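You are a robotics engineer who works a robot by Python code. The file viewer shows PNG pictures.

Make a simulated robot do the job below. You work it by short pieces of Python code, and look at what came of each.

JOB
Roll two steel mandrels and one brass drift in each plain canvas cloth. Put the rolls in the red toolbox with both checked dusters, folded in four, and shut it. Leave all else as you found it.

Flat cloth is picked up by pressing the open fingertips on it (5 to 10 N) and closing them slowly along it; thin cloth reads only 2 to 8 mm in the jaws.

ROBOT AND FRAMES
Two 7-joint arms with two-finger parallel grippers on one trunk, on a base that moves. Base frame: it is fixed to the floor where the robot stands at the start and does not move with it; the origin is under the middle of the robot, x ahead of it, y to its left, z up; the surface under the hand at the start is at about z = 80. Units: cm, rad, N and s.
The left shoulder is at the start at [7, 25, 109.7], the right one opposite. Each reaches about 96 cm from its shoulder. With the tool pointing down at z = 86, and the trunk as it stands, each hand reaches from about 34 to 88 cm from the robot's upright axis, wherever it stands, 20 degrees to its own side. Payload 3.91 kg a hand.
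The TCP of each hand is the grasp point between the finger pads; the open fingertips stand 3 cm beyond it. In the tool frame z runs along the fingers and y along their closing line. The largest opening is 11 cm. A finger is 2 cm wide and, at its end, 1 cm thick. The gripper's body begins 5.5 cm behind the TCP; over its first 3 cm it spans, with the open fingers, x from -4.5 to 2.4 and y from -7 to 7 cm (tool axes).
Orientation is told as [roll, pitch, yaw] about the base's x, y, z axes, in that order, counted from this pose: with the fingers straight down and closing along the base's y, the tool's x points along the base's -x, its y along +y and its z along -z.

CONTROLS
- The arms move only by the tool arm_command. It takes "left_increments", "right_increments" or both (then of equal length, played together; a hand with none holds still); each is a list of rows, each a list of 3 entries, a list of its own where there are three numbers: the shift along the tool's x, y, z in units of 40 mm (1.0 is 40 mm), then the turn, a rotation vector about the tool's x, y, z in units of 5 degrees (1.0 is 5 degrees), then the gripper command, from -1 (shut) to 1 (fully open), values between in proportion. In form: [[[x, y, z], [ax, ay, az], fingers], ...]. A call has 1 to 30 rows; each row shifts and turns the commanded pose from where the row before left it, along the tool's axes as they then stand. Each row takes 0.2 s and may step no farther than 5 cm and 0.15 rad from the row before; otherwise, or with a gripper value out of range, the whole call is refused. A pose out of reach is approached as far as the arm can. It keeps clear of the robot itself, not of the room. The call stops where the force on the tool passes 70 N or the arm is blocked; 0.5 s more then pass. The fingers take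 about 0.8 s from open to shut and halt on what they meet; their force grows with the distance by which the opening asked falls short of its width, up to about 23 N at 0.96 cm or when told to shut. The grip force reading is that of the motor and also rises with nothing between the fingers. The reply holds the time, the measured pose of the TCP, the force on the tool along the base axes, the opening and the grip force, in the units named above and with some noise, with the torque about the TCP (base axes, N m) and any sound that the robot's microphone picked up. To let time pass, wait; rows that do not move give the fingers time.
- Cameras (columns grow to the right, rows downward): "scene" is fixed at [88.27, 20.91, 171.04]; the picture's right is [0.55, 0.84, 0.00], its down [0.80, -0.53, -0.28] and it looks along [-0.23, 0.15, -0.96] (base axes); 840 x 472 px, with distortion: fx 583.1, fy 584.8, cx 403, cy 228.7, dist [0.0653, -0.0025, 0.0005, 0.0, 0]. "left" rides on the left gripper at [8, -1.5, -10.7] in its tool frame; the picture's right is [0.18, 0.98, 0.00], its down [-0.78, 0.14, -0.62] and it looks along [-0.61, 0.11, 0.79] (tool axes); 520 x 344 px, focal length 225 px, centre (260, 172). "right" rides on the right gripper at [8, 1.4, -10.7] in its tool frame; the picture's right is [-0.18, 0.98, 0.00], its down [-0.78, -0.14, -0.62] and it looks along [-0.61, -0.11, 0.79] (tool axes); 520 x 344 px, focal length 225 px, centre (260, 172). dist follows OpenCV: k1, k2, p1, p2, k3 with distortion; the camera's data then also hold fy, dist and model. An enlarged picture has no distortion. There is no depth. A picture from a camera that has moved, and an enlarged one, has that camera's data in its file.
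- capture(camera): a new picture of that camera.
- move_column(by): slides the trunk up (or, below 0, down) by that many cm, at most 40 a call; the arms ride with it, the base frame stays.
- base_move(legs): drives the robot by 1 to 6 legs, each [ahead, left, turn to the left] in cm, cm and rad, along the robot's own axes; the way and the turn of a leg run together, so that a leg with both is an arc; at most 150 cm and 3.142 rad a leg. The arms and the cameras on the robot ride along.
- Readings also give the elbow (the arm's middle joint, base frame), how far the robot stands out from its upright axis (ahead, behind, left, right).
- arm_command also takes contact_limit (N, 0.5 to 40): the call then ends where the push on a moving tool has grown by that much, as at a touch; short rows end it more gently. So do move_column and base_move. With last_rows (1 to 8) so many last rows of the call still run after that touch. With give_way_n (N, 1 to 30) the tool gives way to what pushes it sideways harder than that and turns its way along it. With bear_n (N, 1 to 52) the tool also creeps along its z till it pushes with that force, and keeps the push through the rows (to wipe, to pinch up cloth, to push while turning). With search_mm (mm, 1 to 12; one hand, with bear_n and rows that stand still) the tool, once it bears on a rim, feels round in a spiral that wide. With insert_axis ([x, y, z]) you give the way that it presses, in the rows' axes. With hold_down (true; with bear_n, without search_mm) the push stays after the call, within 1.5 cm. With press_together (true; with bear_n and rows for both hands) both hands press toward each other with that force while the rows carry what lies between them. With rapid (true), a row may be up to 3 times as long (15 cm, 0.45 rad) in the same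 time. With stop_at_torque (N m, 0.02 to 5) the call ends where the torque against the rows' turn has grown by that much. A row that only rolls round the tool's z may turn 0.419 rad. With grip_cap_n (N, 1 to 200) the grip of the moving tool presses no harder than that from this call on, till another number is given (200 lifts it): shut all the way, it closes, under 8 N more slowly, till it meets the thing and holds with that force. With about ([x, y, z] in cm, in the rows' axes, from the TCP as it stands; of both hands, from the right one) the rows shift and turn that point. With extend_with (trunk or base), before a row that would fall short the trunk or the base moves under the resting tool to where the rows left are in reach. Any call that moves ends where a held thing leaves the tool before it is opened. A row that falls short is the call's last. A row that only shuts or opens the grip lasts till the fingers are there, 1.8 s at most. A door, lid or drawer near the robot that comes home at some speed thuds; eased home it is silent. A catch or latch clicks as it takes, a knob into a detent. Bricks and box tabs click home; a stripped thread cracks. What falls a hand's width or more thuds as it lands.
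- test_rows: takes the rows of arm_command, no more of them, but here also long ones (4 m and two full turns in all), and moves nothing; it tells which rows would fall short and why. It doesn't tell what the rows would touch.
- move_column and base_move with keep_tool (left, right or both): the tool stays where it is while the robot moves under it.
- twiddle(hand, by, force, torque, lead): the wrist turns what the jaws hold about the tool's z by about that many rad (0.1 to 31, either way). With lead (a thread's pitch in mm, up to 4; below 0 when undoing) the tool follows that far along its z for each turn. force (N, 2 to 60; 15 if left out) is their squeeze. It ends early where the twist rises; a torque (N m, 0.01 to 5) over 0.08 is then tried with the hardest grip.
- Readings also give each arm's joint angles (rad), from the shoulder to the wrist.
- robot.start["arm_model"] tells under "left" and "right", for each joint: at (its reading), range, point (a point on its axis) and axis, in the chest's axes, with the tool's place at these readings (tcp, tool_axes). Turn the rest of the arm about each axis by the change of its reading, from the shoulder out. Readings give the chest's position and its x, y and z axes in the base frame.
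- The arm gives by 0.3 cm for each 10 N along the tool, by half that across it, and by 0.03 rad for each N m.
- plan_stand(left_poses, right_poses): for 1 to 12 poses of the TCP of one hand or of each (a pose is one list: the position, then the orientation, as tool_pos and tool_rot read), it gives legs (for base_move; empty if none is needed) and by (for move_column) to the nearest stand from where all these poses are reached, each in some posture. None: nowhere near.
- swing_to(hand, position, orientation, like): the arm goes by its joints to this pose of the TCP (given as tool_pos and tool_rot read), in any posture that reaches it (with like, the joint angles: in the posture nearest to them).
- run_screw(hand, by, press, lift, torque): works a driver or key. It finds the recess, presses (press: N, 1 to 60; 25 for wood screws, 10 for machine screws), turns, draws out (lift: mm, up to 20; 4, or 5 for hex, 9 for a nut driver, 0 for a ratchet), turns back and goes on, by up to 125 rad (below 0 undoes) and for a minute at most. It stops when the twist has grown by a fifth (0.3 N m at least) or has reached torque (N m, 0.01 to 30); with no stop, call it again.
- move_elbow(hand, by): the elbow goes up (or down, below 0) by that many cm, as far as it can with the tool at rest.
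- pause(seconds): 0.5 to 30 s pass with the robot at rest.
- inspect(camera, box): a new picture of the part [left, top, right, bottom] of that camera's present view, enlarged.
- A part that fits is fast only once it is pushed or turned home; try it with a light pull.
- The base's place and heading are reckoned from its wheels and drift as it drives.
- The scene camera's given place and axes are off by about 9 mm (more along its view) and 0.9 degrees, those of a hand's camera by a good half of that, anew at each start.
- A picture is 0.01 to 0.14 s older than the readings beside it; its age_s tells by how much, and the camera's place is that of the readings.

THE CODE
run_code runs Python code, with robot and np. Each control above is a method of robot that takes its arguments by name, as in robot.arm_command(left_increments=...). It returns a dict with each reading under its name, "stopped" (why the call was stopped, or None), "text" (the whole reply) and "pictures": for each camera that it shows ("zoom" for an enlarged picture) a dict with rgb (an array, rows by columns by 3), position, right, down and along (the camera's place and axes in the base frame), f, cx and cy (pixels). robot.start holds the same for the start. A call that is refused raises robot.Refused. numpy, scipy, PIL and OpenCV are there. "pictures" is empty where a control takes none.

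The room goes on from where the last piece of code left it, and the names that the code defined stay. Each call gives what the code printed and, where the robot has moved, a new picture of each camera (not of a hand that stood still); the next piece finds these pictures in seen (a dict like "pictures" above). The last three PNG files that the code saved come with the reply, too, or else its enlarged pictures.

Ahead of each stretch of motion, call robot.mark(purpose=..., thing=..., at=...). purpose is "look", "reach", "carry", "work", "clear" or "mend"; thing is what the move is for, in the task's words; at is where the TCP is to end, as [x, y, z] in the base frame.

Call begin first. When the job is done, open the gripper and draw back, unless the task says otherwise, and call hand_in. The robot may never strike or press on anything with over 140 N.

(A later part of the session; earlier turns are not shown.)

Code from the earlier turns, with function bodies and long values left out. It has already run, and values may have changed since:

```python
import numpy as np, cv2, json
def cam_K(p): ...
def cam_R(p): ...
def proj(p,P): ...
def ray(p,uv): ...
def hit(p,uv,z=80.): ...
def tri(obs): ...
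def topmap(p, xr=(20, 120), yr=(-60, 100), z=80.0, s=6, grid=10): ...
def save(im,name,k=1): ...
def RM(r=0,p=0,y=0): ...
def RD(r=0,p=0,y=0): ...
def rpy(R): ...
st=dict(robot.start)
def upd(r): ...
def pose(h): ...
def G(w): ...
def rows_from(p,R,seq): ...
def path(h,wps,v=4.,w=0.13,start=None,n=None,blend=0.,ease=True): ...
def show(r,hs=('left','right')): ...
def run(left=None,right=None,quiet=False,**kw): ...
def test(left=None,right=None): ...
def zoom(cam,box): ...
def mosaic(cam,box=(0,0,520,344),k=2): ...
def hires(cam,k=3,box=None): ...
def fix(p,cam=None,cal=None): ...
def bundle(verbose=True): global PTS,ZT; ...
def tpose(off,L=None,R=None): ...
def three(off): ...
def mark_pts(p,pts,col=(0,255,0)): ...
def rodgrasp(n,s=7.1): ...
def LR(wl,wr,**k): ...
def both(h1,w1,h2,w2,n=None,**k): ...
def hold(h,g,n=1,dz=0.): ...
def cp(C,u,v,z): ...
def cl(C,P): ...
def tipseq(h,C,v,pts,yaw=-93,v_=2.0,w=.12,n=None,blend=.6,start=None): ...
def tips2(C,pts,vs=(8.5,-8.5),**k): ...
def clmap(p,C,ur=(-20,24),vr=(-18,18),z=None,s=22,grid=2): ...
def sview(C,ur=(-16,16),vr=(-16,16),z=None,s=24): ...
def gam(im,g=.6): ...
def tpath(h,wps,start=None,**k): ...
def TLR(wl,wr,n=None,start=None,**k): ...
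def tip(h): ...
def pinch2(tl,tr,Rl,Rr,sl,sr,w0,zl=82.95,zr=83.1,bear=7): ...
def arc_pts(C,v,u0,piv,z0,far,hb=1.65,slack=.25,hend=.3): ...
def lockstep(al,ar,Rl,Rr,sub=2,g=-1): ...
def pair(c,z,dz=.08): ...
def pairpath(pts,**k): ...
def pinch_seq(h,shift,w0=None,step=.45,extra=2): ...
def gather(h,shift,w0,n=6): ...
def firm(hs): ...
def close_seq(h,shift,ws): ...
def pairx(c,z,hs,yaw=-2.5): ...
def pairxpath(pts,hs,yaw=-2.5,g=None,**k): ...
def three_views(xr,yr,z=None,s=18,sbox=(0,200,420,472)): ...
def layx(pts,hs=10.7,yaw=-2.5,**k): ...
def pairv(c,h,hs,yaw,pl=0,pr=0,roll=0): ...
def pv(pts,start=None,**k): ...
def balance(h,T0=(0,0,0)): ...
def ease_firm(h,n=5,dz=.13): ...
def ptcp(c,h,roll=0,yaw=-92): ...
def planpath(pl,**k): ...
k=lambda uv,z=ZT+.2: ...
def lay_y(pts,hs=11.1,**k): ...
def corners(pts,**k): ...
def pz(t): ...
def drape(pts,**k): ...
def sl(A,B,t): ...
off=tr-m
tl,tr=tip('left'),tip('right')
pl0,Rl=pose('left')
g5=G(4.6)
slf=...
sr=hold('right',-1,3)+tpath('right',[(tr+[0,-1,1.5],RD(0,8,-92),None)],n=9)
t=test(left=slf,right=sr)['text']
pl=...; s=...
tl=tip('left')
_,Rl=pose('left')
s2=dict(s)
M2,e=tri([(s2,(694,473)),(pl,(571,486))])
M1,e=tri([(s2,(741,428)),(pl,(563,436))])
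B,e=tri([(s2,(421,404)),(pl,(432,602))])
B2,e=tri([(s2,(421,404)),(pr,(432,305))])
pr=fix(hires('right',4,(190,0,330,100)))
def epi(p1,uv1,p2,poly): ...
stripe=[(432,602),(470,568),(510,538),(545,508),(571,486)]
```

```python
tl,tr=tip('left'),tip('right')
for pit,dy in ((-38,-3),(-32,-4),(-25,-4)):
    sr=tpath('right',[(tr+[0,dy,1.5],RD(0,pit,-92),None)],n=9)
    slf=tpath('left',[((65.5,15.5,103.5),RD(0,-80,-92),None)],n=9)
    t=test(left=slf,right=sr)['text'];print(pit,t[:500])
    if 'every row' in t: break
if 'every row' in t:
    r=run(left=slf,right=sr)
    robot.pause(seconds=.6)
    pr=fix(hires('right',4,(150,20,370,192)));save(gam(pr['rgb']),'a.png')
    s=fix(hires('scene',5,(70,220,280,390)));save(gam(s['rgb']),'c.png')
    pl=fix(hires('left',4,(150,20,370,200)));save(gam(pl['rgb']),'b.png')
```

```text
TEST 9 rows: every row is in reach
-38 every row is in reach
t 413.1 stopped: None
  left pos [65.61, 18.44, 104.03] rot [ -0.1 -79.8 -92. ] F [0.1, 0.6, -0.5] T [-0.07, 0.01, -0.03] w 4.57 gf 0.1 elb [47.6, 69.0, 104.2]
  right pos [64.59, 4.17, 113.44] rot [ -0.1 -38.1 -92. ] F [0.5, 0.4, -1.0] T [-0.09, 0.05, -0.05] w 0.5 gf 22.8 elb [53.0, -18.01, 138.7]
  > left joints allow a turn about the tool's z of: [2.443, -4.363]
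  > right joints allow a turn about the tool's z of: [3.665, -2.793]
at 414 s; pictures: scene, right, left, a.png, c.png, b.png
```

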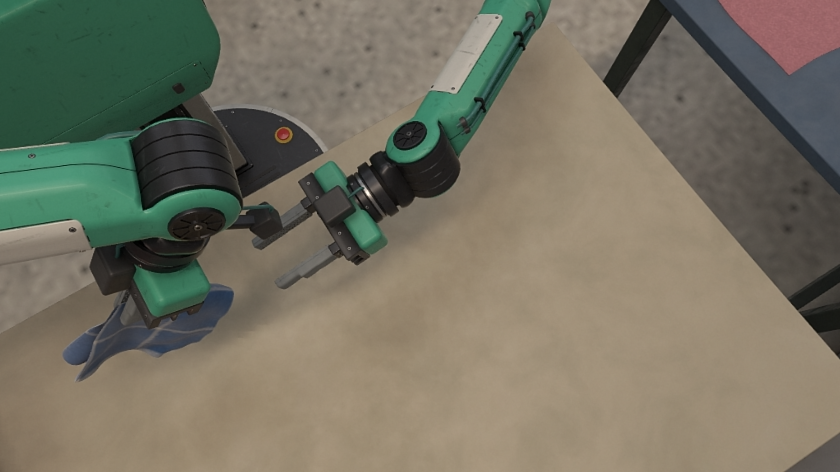

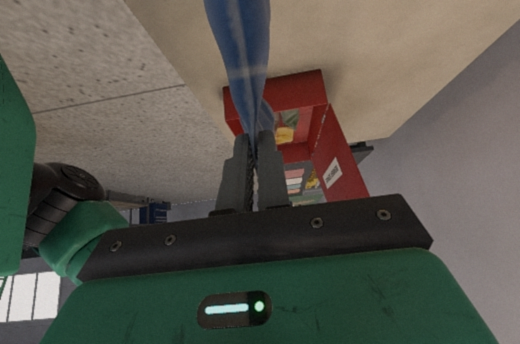

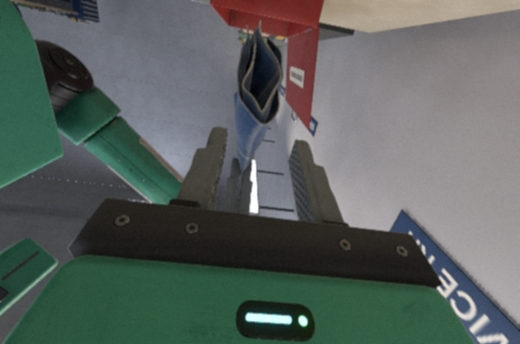

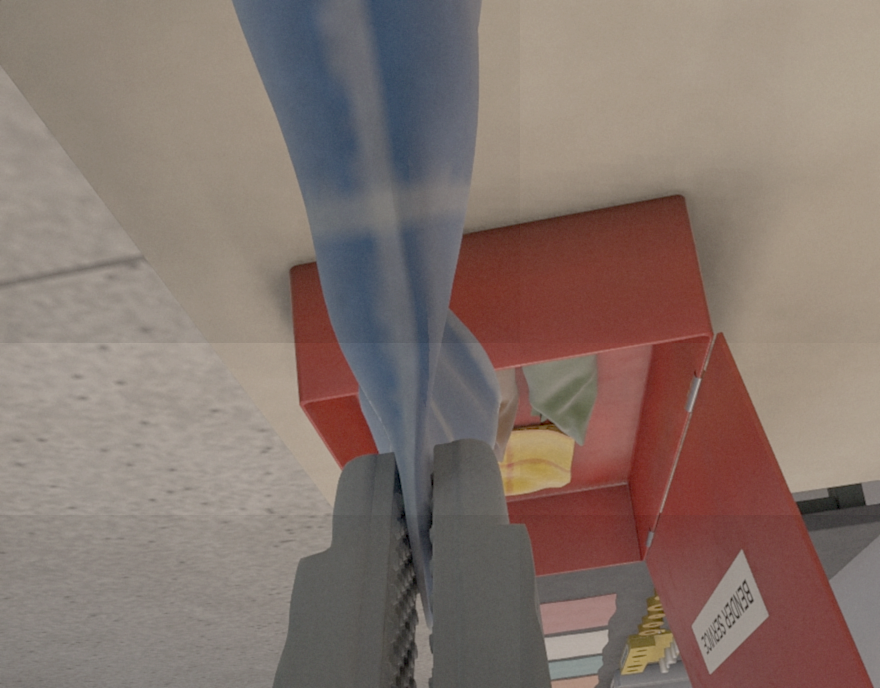

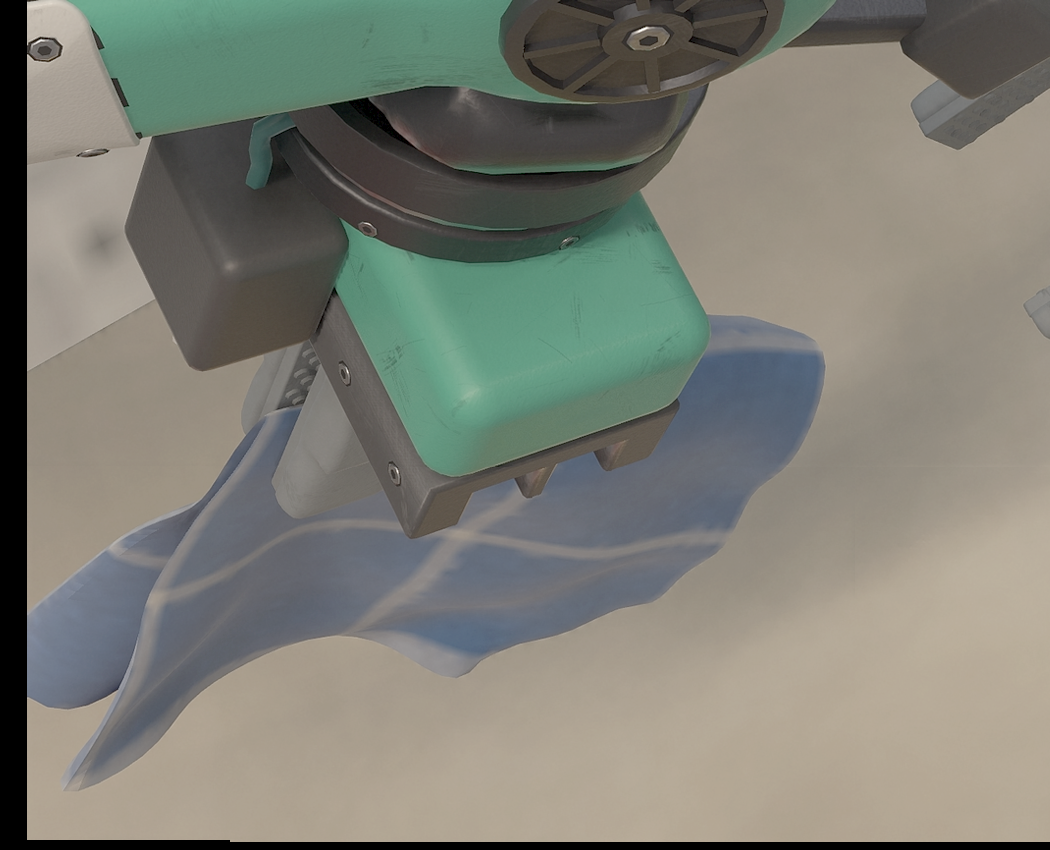

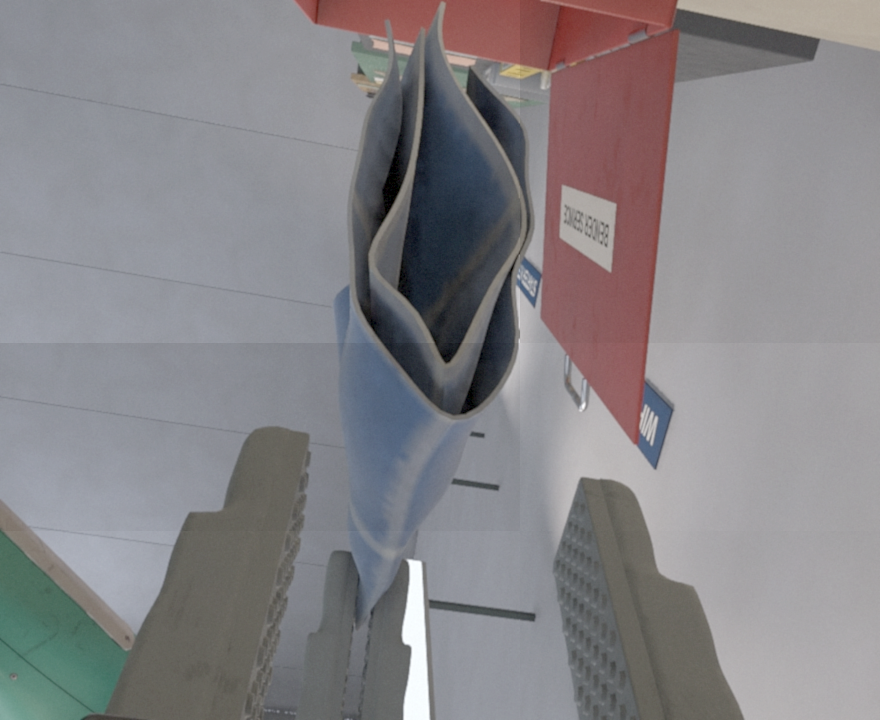

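```python
tl=tip('left');_,Rl=pose('left');tr=tip('right')
s2=dict(s);s2['position']=np.array(s['position'])+off
print('chk',proj(s2,tl+Rl[:,1]*2.8),proj(s2,tl-Rl[:,1]*2.8),proj(s2,tr))
M2,e=tri([(s2,(821,357)),(pl,(464,416))]);print('M2',M2,e)
B,e=tri([(pr,(382,215)),(pl,(392,553))]);print('B',B,e)
print('hem stripe',tri([(s2,(728,537)),(pl,(531,235))]))
print('Kd',tri([(s2,(462,676)),(pl,(472,68))]))
print(tr,tl,np.linalg.norm(M2-tr))
```

```text
chk [[1048.32785033  335.30782793]] [[936.65769951 136.48093404]] [[316.85906049 464.88308152]]
M2 [ 65.87629529  10.72531458 103.26026671] [array([3.4, 5.4]), array([-6.6,  0.9])]
B [ 65.0266028    6.63439234 108.65739533] [array([-0.7,  0.2]), array([0.3, 0. ])]
hem stripe (array([67.1086151 ,  6.17634699, 99.65025205]), [array([-0.2, -0.3]), array([ 0.4, -0. ])])
Kd (array([65.19173532, -1.83910537, 95.89065881]), [array([-3.3, -4.6]), array([ 4.6, -0.7])])
[ 64.51884907   2.32018444 111.07925437] [ 65.50302996  15.48923061 103.49941785] 11.559647091549316
at 414 s; pictures: none, as the robot has not moved
```

```python
QM=RD(0,-73.5,-94)
tg=np.array([65.75,8.1,102.95])
sq=tpath('left',[(tg-4*QM[:,2],QM,None),(tg,QM,None)],v=1.7,blend=.8)
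sq=[(p,R,g5) for p,R,_ in sq];sq+=[(sq[-1][0],QM,-1)]
t=test(left=sq)['text'];print(t[:500])
if 'every row' in t:
    robot.mark(purpose='reach',thing='folded blue checked duster',at=list(map(float,tg-3*QM[:,2])))
    r=run(left=sq)
    pl=fix(hires('left',4,(170,10,350,182)));save(gam(pl['rgb']),'b.png')
    tl,tr=tip('left'),tip('right');print(tl,tr,np.linalg.norm(tl-tr))
```

```text
TEST 7 rows: every row is in reach
every row is in reach
t 416.0 stopped: None
  left pos [65.96, 11.04, 103.89] rot [  1.1 -73.9 -95.1] F [-0.2, 0.5, -0.4] T [-0.07, 0.01, 0.02] w 0.43 gf 23.5 elb [54.4, 63.99, 107.51]
  > left joints allow a turn about the tool's z of: [2.443, -4.189]
[ 65.76002712   8.16439632 103.05878743] [ 64.48901538   2.37490671 111.06555674] 9.962028693281168
at 416 s; pictures: scene, left, b.png
```

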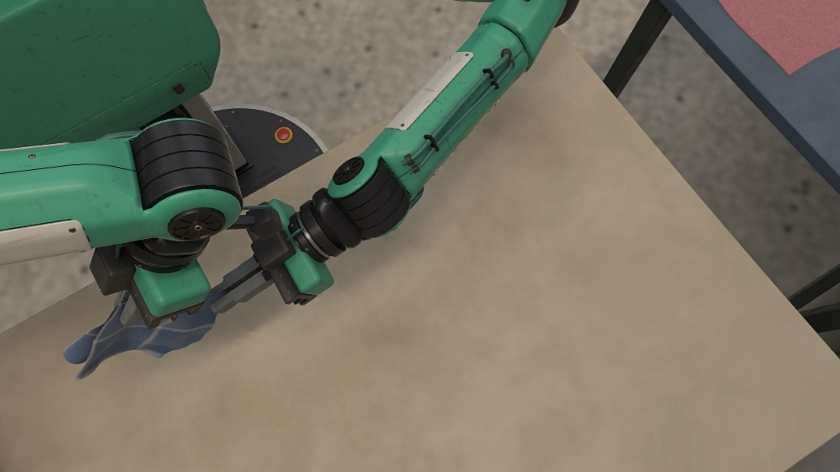

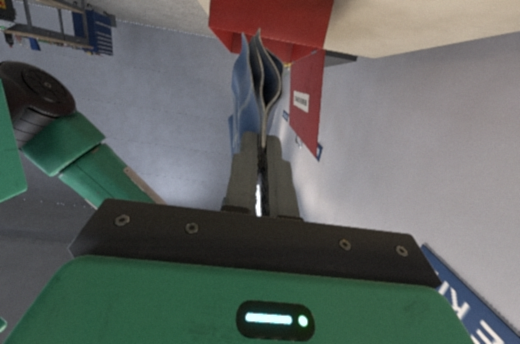

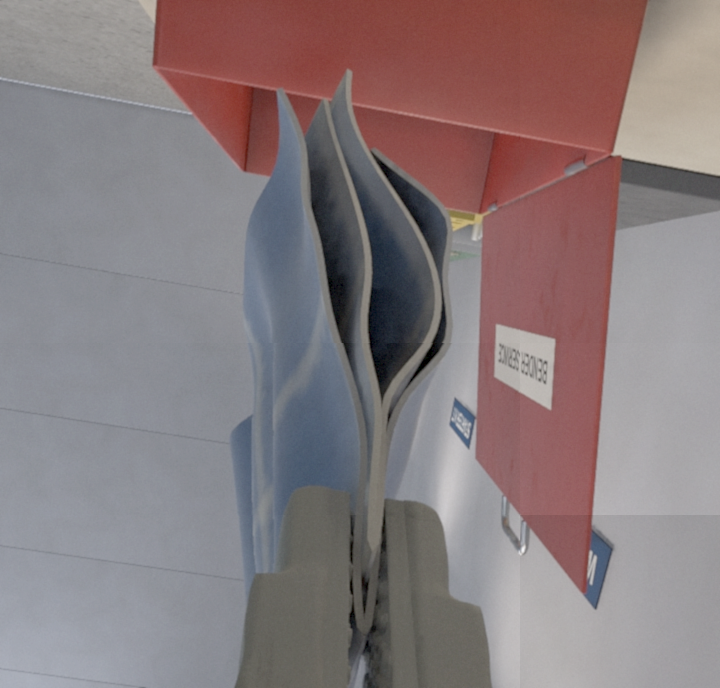

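```python
HS=4.98
tl,tr=tip('left'),tip('right');c0=(tl+tr)/2;v0=(tl-tr)/np.linalg.norm(tl-tr)
a1,b1=pairv((56,-7),23.5,HS,-92,22,11.5,0);c1=(a1[0]+b1[0])/2;v1=(a1[0]-b1[0])/np.linalg.norm(a1[0]-b1[0])
_,Rl=pose('left');_,Rr=pose('right')
wl=[];wr=[]
for f in np.linspace(.2,1,5):
    v=v0*(1-f)+v1*f;v/=np.linalg.norm(v);c=c0*(1-f)+c1*f
    wl.append((c+HS*v,sl(Rl,a1[1],f),None));wr.append((c-HS*v,sl(Rr,b1[1],f),None))
mv=TLR(wl,wr,v=2.4,w=.09)
print([round(np.linalg.norm((p+3*R[:,2])-(q+3*Q[:,2])),2) for (p,R,_),(q,Q,_) in zip(mv['left'],mv['right'])])
t=test(**mv)['text'];print(len(mv['left']),t[:900])
if 'every row' in t:
    robot.mark(purpose='carry',thing='folded blue checked duster to the red toolbox',at=[67,-69,86])
    r=run(**mv)
    pl=fix(hires('left',4,(190,10,350,170)));pr=fix(hires('right',4,(170,0,330,160)))
    save(gam(np.hstack([pl['rgb'],pr['rgb']])),'a.png')
    s=fix(hires('scene',4,(0,260,210,378)));save(gam(s['rgb']),'c.png')
```

```text
[np.float64(9.94), np.float64(9.93), np.float64(9.94), np.float64(9.92), np.float64(9.95), np.float64(9.91), np.float64(9.95), np.float64(9.92), np.float64(9.94), np.float64(9.93), np.float64(9.93), np.float64(9.96)]
TEST 12 rows: every row is in reach
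12 every row is in reach
t 419.9 stopped: None
  left pos [56.24, -1.06, 106.17] rot [ -0.3 -21.7 -91.8] F [0.1, 0.1, -0.4] T [-0.04, 0.0, -0.01] w 0.43 gf 22.5 elb [56.19, 41.5, 135.2]
  right pos [55.82, -12.73, 106.59] rot [  0.   11.4 -91.7] F [0.0, 0.2, -0.2] T [-0.01, -0.02, 0.0] w 0.5 gf 23.3 elb [39.01, -49.48, 123.89]
  > left joints allow a turn about the tool's z of: [3.142, -3.491]
  > right joints allow a turn about the tool's z of: [3.491, -2.618]
at 420 s; pictures: scene, right, left, a.png, c.png
```

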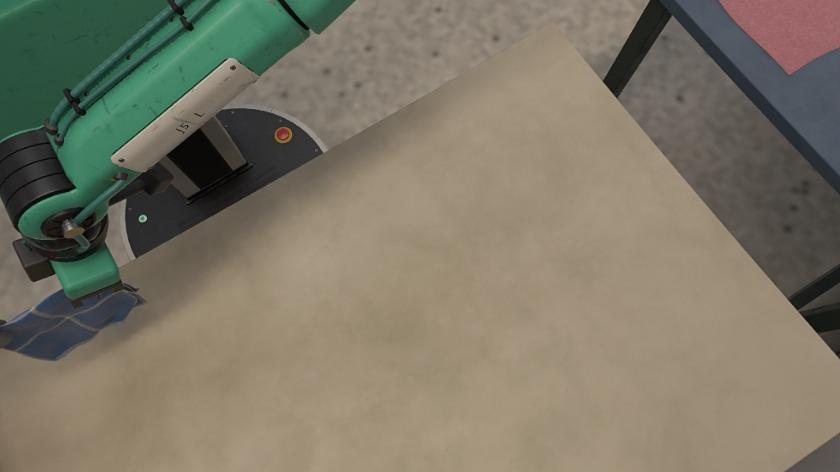

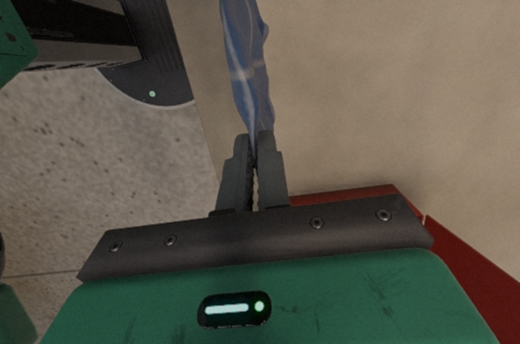

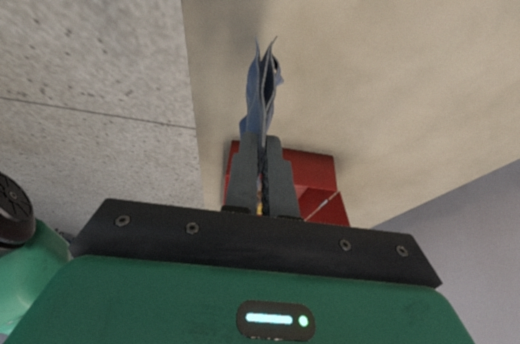

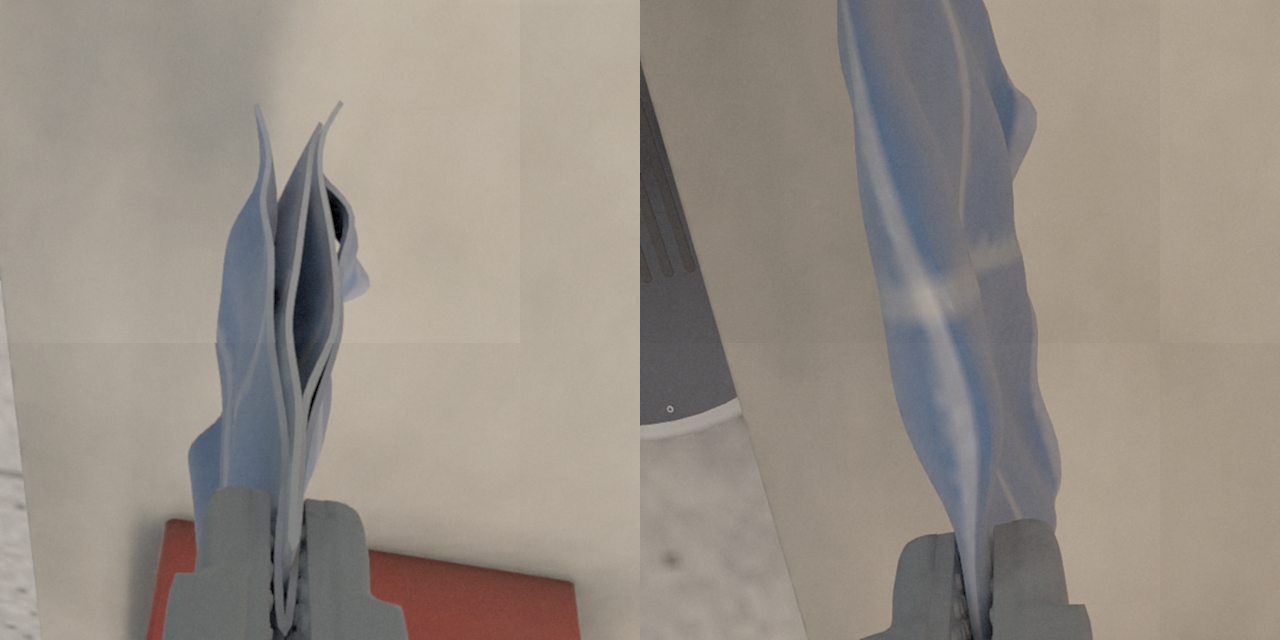

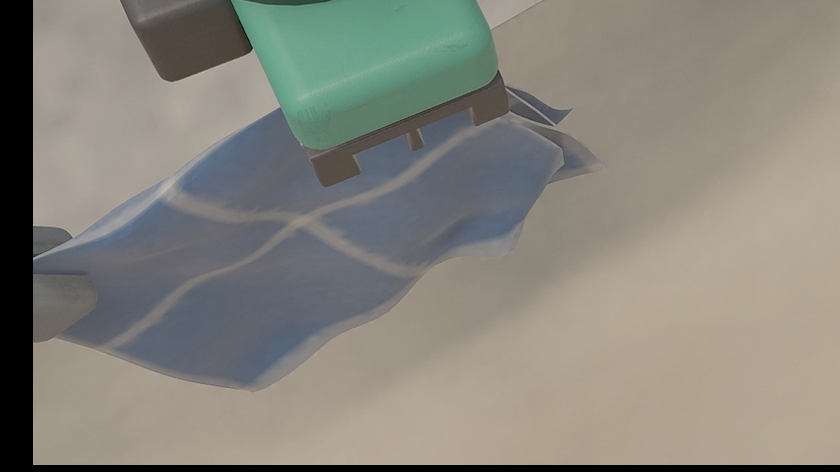

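```python
r=upd(robot.base_move(legs=[[-4.2,-44.1,0]]));show(r,['left','right']);print(r['text'].split('robot x, y, heading:')[1][:40])
print(tip('left'),tip('right'))
YC=-69
if not r['stopped']:
    mv=planpath([((48.5,-59),23.5,-3),((44,YC+.8),22,-8),((44.3,YC+.8),17.5,-10)],v=2.6,blend=1.)
    t=test(**mv)['text'];print(len(mv['left']),t[:900])
    pl=fix(hires('left',2,(0,0,520,230)));pr=fix(hires('right',2,(0,0,520,230)))
    save(gam(np.hstack([topmap(pl,(44,84),(-88,-28),z=90,s=13,grid=4),topmap(pr,(44,84),(-88,-28),z=90,s=13,grid=4)])),'b.png')
```

```text
t 423.7 stopped: None
  left pos [52.07, -44.99, 106.19] rot [ -0.3 -21.8 -91.7] F [0.3, 0.2, -0.6] T [-0.06, 0.04, -0.01] w 0.43 gf 22.6 elb [52.0, -2.51, 135.18]
  right pos [51.68, -56.71, 106.6] rot [  0.   11.4 -91.7] F [0.1, 0.6, -0.1] T [-0.06, 0.0, 0.01] w 0.5 gf 23.3 elb [34.91, -93.6, 123.92]
 [14.99, -33.54, -0.006]
stands out: [45
[ 52.02243343 -46.10461925 103.40515506] [ 51.69731729 -56.11718539 103.65920573]
TEST 11 rows: every row is in reach
11 every row is in reach
at 424 s; pictures: scene, right, left, b.png
```

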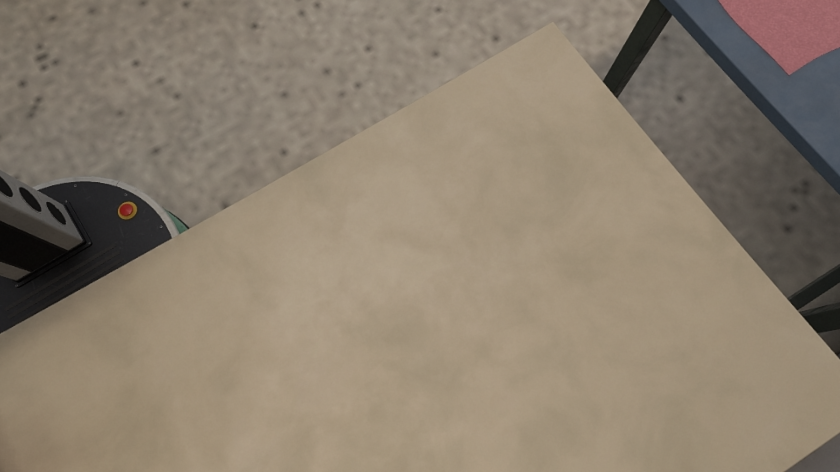

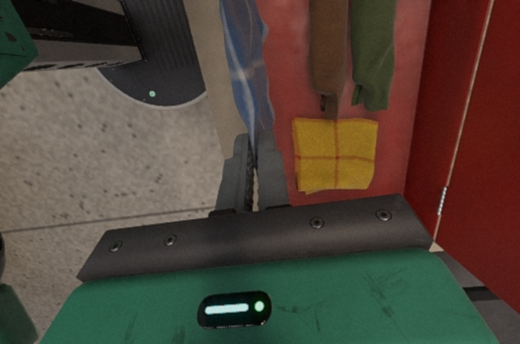

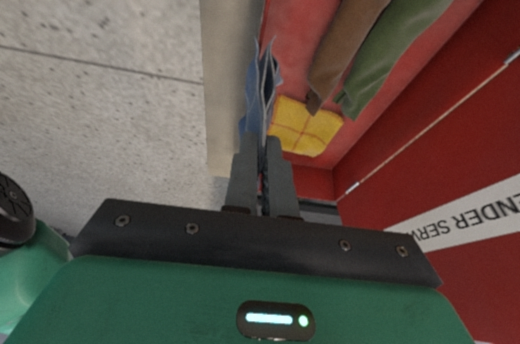

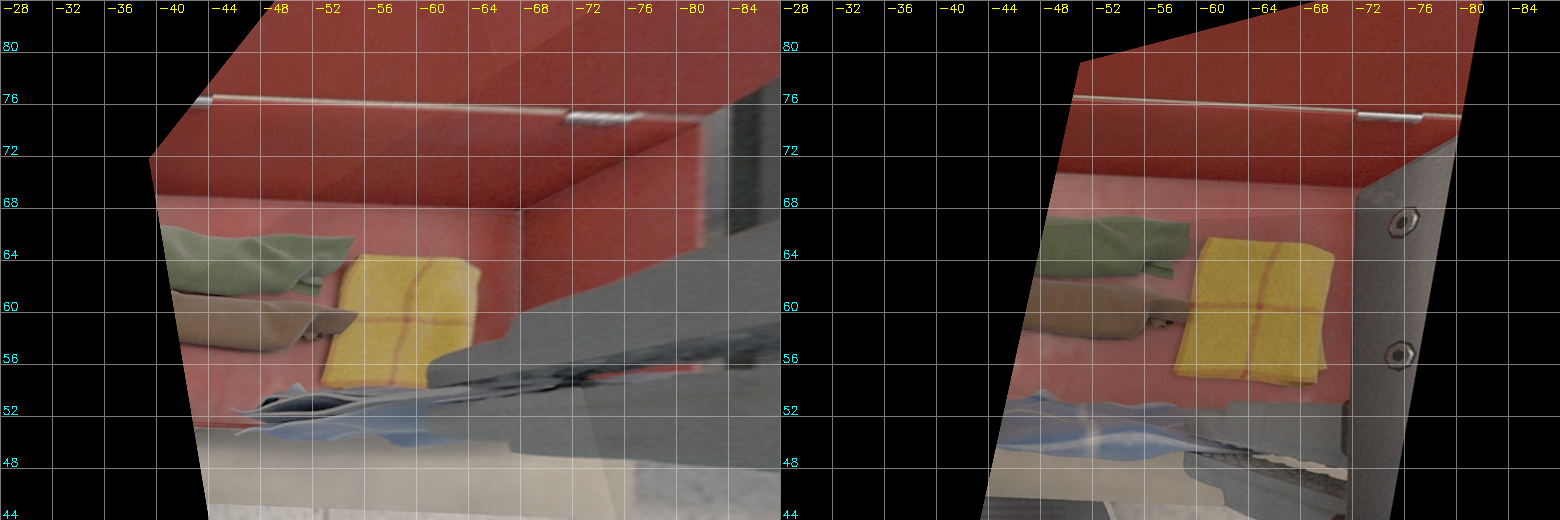

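```python
r=run(**mv)
pl=fix(hires('left',2,(0,0,520,230)));pr=fix(hires('right',2,(0,0,520,230)))
save(gam(np.hstack([topmap(pl,(44,80),(-88,-52),z=90,s=16,grid=2),topmap(pr,(44,80),(-88,-52),z=90,s=16,grid=2)])),'b.png')
save(gam(np.hstack([topmap(pl,(44,80),(-88,-52),z=81,s=16,grid=2),topmap(pr,(44,80),(-88,-52),z=81,s=16,grid=2)])),'a.png')
print(tip('left'),tip('right'))
```

```text
t 427.0 stopped: None
  left pos [45.1, -62.13, 100.19] rot [ -9.7 -21.8 -92.2] F [0.1, 0.3, -0.4] T [-0.05, -0.02, 0.01] w 0.43 gf 22.8 elb [54.0, -20.71, 130.38]
  right pos [44.61, -73.78, 100.53] rot [-10.1  11.6 -92.1] F [0.1, 0.3, 0.1] T [-0.05, -0.05, 0.01] w 0.5 gf 23.5 elb [20.0, -98.5, 106.0]
  > left joints allow a turn about the tool's z of: [3.316, -0.873]
  > right joints allow a turn about the tool's z of: [3.665, -2.269]
[ 44.55377754 -63.20957927  97.44479516] [ 44.10651509 -73.16878626  97.63640004]
at 428 s; pictures: scene, right, left, b.png, a.png
```

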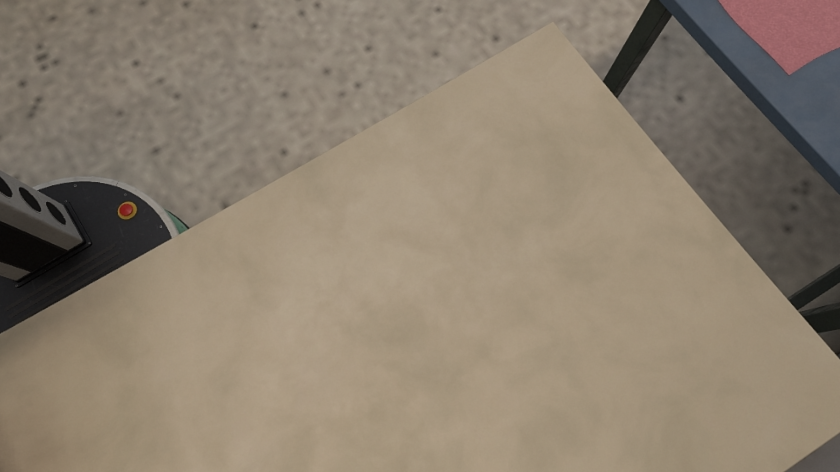

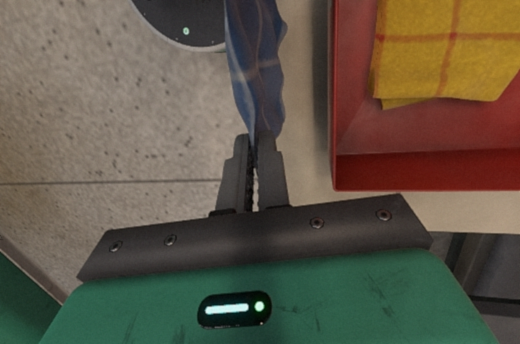

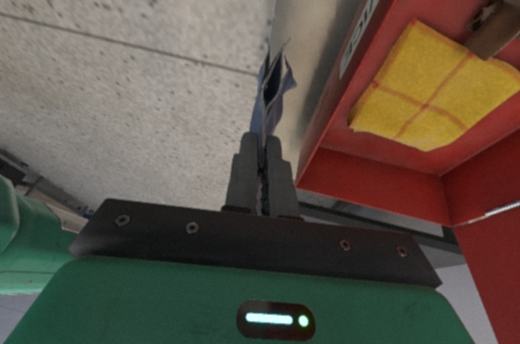

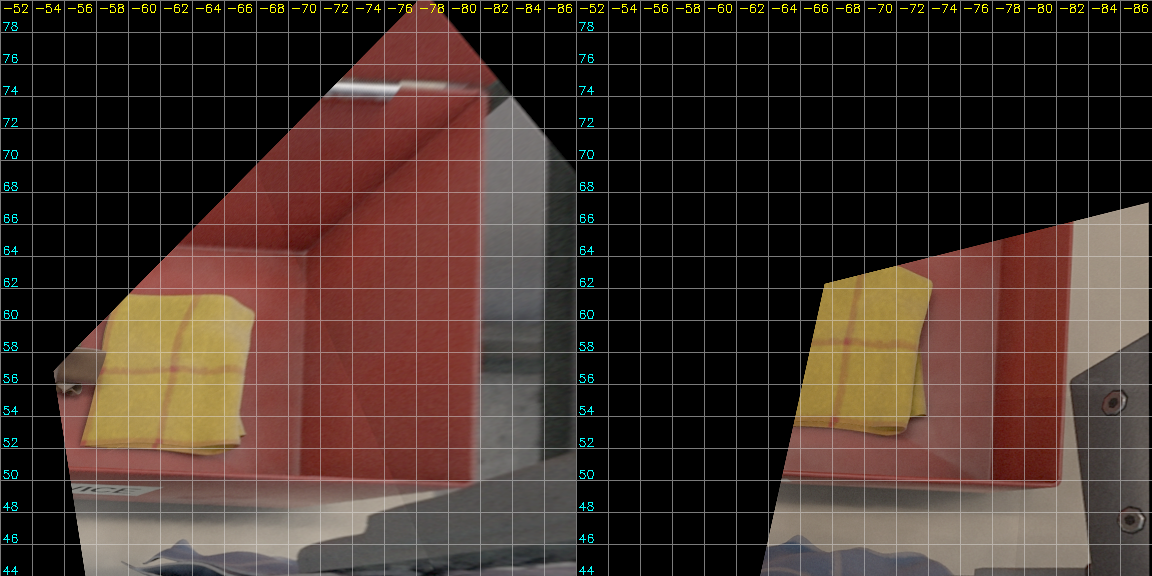

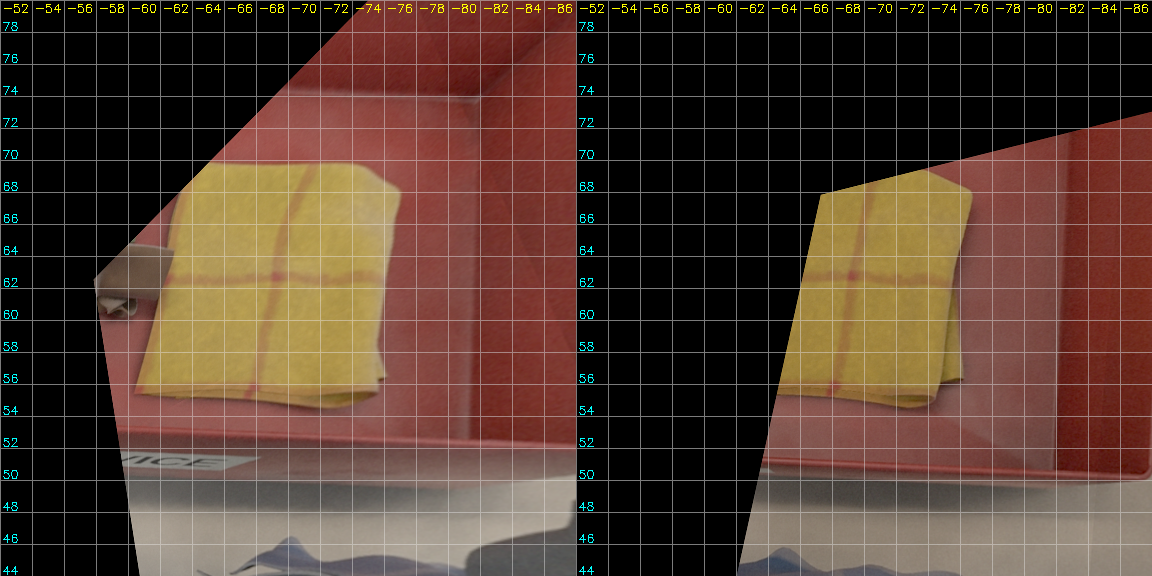

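```python
mv=planpath([((50.4,YC+.6),13.5,-8),((55.8,YC+.4),10.9,-6),((61,YC+.3),8.3,-5),((63.8,YC+.2),5.6,-5),((66.3,YC+.1),2.9,-5)],v=1.6)
t=test(**mv)['text'];print(len(mv['left']),t[:900])
if 'every row' in t:
    r=run(**mv)
    pl=fix(hires('left',3,(60,0,400,220)));pr=fix(hires('right',3,(60,0,400,220)))
    save(gam(pl['rgb']),'a.png');save(gam(pr['rgb']),'b.png')
```

```text
TEST 18 rows: every row is in reach
18 every row is in reach
t 432.0 stopped: None
  left pos [66.65, -62.8, 85.61] rot [ -5.2 -22.2 -91.7] F [-0.4, 0.0, 0.1] T [-0.03, 0.01, -0.01] w 0.43 gf 23.1 elb [59.49, -21.61, 115.82]
  right pos [66.42, -74.45, 85.98] rot [ -5.1  11.6 -91.8] F [-0.3, 0.5, 0.4] T [-0.05, -0.06, 0.0] w 0.5 gf 23.5 elb [36.3, -95.6, 114.1]
  > left joints allow a turn about the tool's z of: [2.618, -1.745]
  > right joints allow a turn about the tool's z of: [4.014, -1.92]
at 432 s; pictures: scene, right, left, a.png, b.png
```

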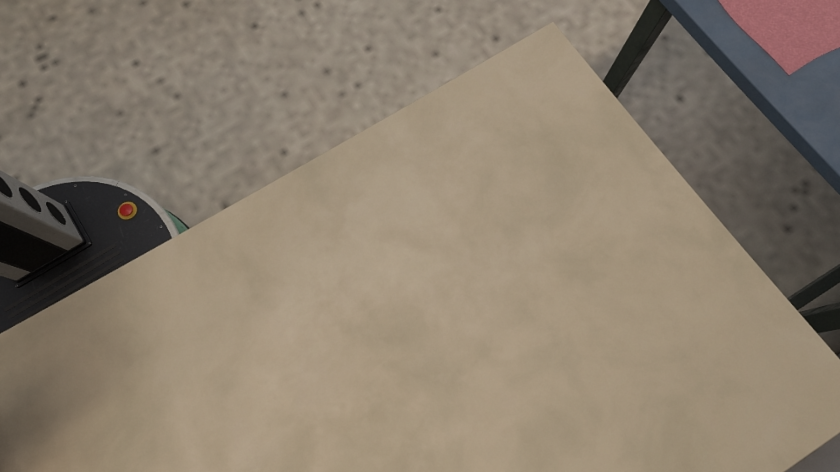

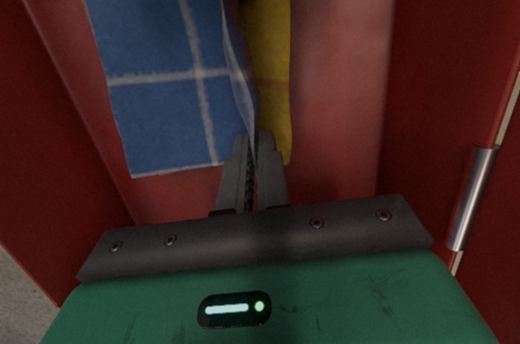

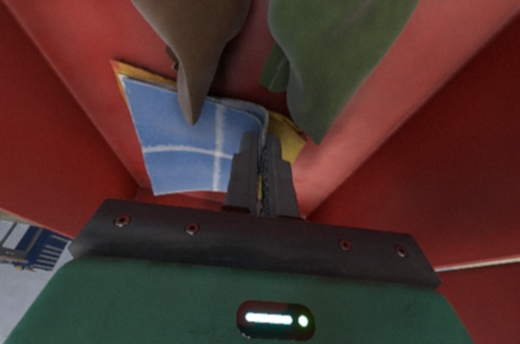

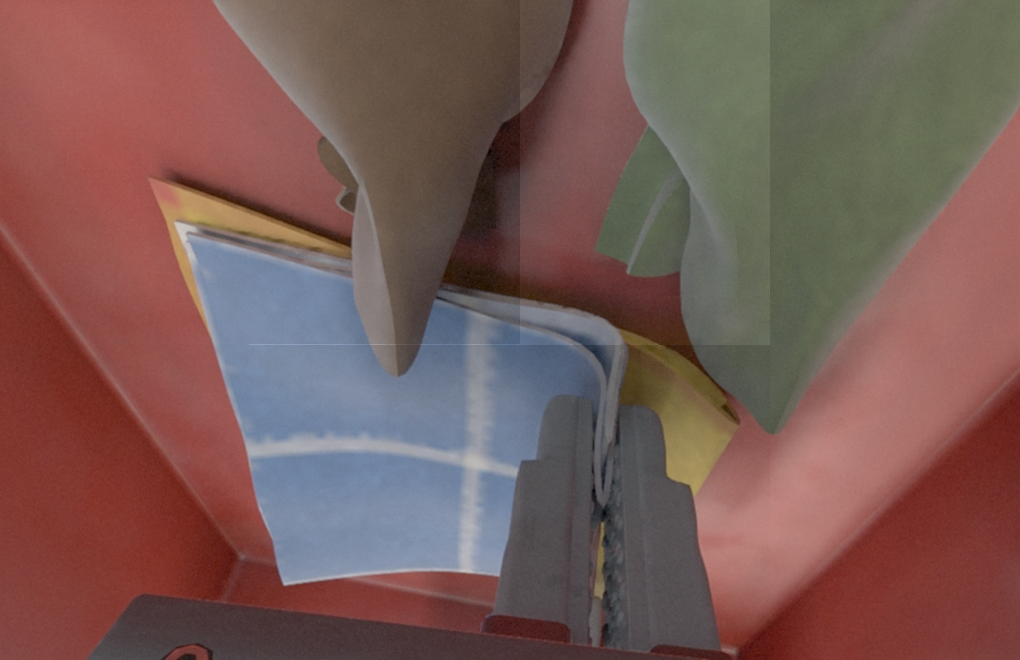

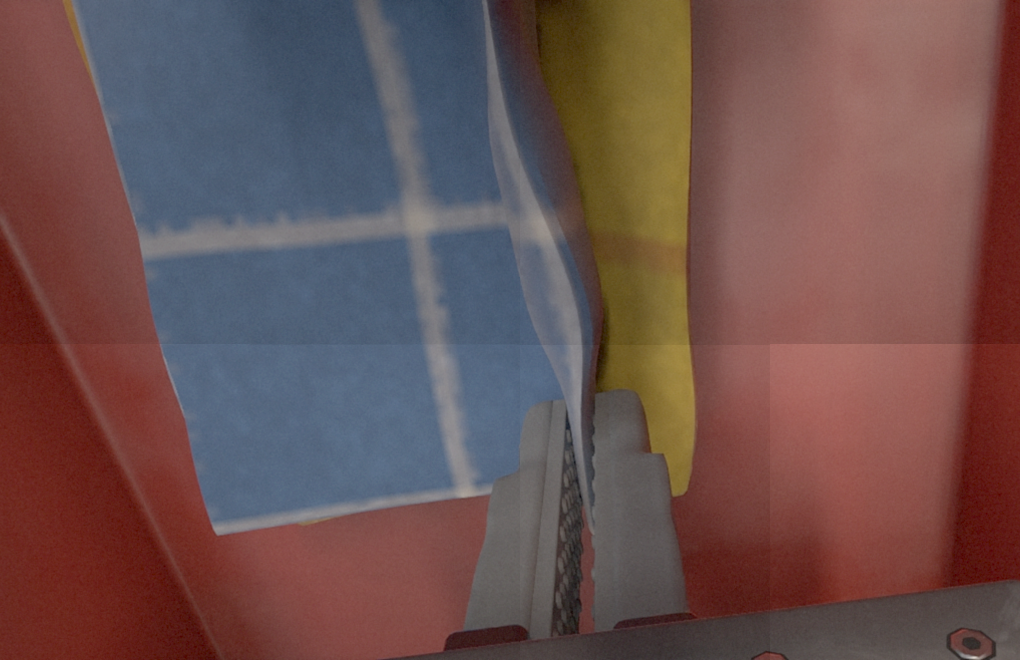

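```python
robot.mark(purpose='clear',thing='folded blue checked duster',at=[64,-66,103])
mv=pv([((66.5,YC+.1),2.9,HS,-92,22,11.5,-4,None),((68.6,YC),3.2,HS,-92,22,11.5,4,None)],n=5)
g2=G(2.0)
mv={h:[(p,R,g2) for p,R,_ in q] for h,q in mv.items()}
up=pv([((68.6,YC),7,HS,-92,22,11.5,4,None),((63,YC+2),19,HS+1,-92,22,11.5,4,None)],start={h:mv[h][-1] for h in mv},v=3,blend=1.)
mv={h:mv[h]+up[h] for h in mv}
t=test(**mv)['text'];print(len(mv['left']),t[:900])
if 'every row' in t:
    r=run(**mv)
    pl=fix(hires('left',3,(60,0,400,220)));pr=fix(hires('right',3,(100,0,400,220)))
    save(gam(pl['rgb']),'a.png');save(gam(pr['rgb']),'b.png')
```

```text
TEST 12 rows: every row is in reach
12 every row is in reach
t 434.9 stopped: None
  left pos [63.11, -59.94, 101.84] rot [  4.1 -21.8 -92. ] F [0.4, 0.1, -0.2] T [-0.02, 0.03, -0.03] w 2.03 gf 0.0 elb [56.39, -16.9, 128.3]
  right pos [62.47, -73.54, 102.11] rot [  4.1  11.1 -92.4] F [0.1, 0.0, 0.4] T [-0.01, 0.01, 0.02] w 2.02 gf 0.1 elb [30.3, -97.3, 115.1]
  > left joints allow a turn about the tool's z of: [2.967, -2.094]
  > right joints allow a turn about the tool's z of: [3.84, -2.094]
at 435 s; pictures: scene, right, left, a.png, b.png
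```

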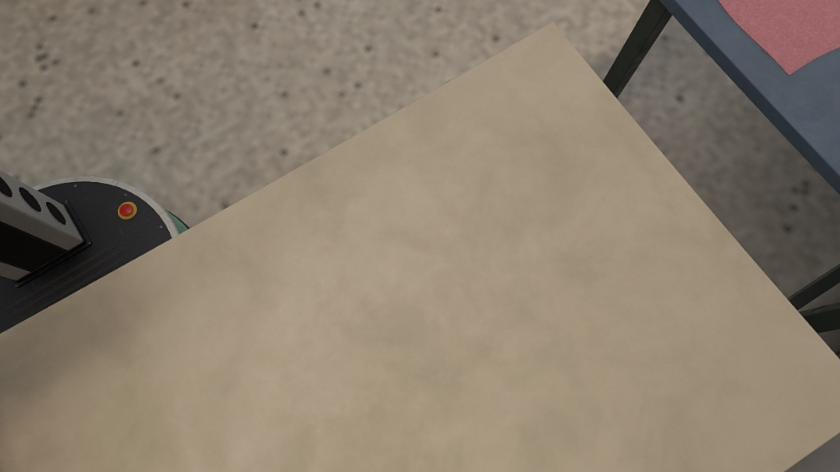

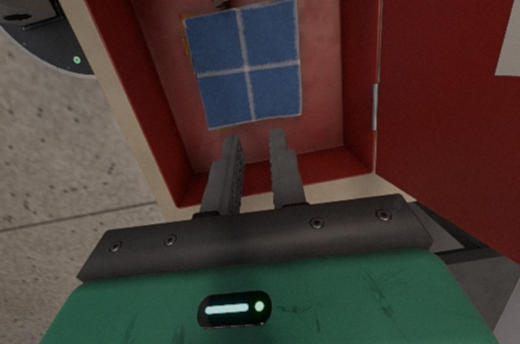

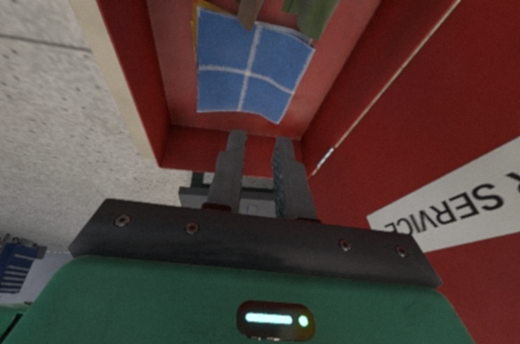

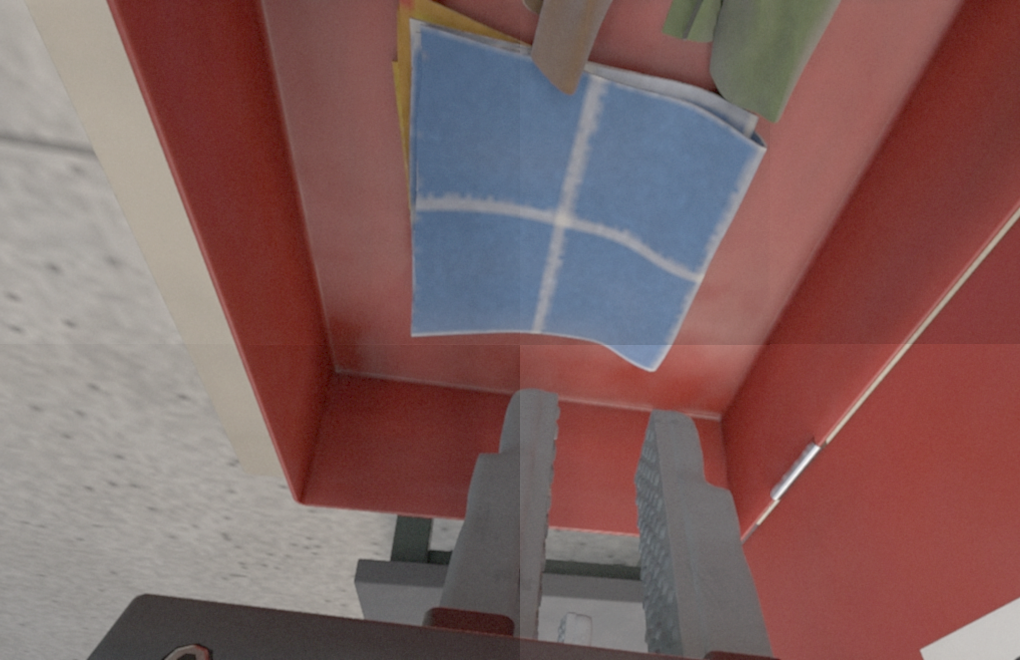

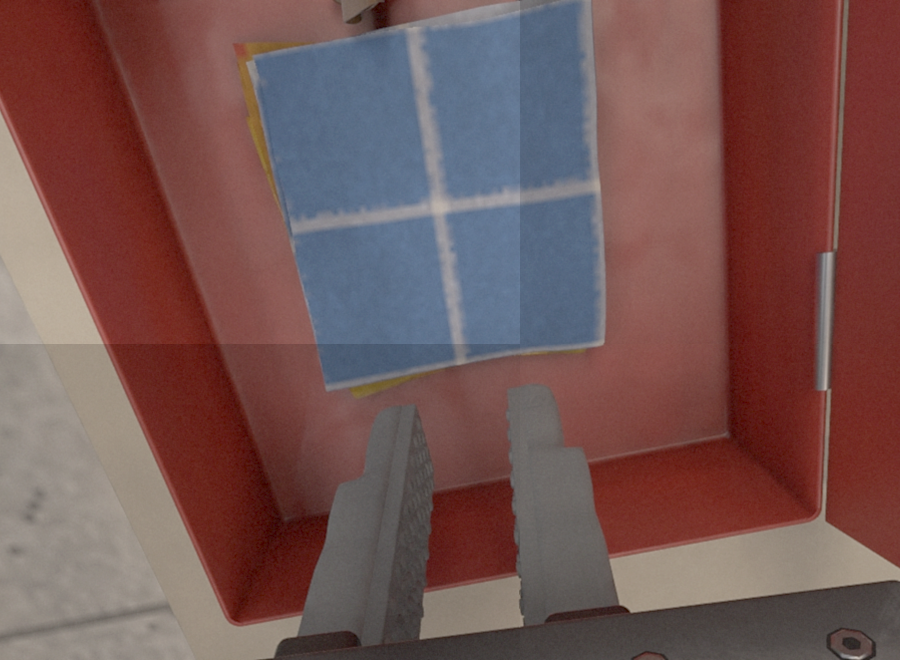

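```python
print(tri([(pl,(817,447)),(pr,(826,253))]))
print(tri([(pl,(776,496)),(pr,(823,389))]))
print('FR',tri([(pl,(300,502)),(pr,(232,625))]))
for z in (89.6,90,90.4):
    print(z,np.round(hit(pr,[(820,515),(828,520),(826,253),(823,389),(232,625),(2,105)],z),1).tolist())
pl2=fix(hires('left',2,(260,0,520,300)));pr2=fix(hires('right',2,(260,0,520,300)))
save(gam(np.hstack([pl2['rgb'],pr2['rgb']])),'a.png')
print(st['text'][st['text'].find('left_joint'):][:1200])
print({k:(v if k!='arm_model' else '') for k,v in robot.start.items() if k=='arm_model'})
for j in robot.start['arm_model']['left']['joints'] if 'joints' in robot.start['arm_model']['left'] else []: print(j)
print(robot.start['arm_model']['left'].keys())
```

```text
(array([ 75.82477569, -73.00602906,  89.56211446]), [array([0.5, 0.1]), array([-0.7,  0.3])])
(array([ 75.82490026, -78.10003305,  89.25687478]), [array([0.3, 0.1]), array([-0.5,  0.1])])
FR (array([ 50.01710323, -82.40023084,  89.64875693]), [array([-0.9,  0.3]), array([ 1.1, -0.5])])
89.6 [[75.5, -83.5, 89.6], [75.8, -83.8, 89.6], [75.8, -73.0, 89.6], [75.7, -78.0, 89.6], [49.9, -82.4, 89.6], [50.7, -62.5, 89.6]]
90 [[75.3, -83.2, 90.0], [75.6, -83.5, 90.0], [75.6, -72.9, 90.0], [75.5, -77.8, 90.0], [50.2, -82.2, 90.0], [50.9, -62.6, 90.0]]
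90.4 [[75.1, -82.9, 90.4], [75.4, -83.3, 90.4], [75.4, -72.8, 90.4], [75.3, -77.6, 90.4], [50.4, -82.0, 90.4], [51.1, -62.7, 90.4]]
left_joint angles: [2.091, -0.159, -1.854, 1.464, 2.112, -0.916, -0.106]
left_elbow: [56.39, -16.9, 128.3]
right_tool_pos: [62.47, -73.54, 102.11]
right_tool_rot: [0.072, 0.194, -1.612]
right_wrist_force: [0.1, 0.0, 0.4]
right_wrist_torque: [-0.01, 0.01, 0.02]
right_gripper_width: 2.02
right_finger_force: 0.1
right_joint angles: [2.244, 1.358, -1.998, 2.025, -1.248, 1.539, -0.869]
right_elbow: [30.3, -97.3, 115.1]
left joints allow a turn about the tool's z of: [2.967, -2.094]
right joints allow a turn about the tool's z of: [3.84, -2.094]
trunk travel left (down, up): [-52.8, 41.2]
robot x, y, heading: [15.0, -33.53, -0.006]
stands out: [54.0, 29.0, 32.0, 72.0]
chest position: [15.42, -33.82, 109.29]
chest axes: [[1.0, -0.0044, -0.0033], [0.0044, 1.0, 0.0024], [0.0033, -0.0024, 1.0]]
{'arm_model': ''}
dict_keys(['at', 'range', 'point', 'axis', 'slides', 'tcp', 'tool_axes'])
at 435 s; pictures: a.png
```

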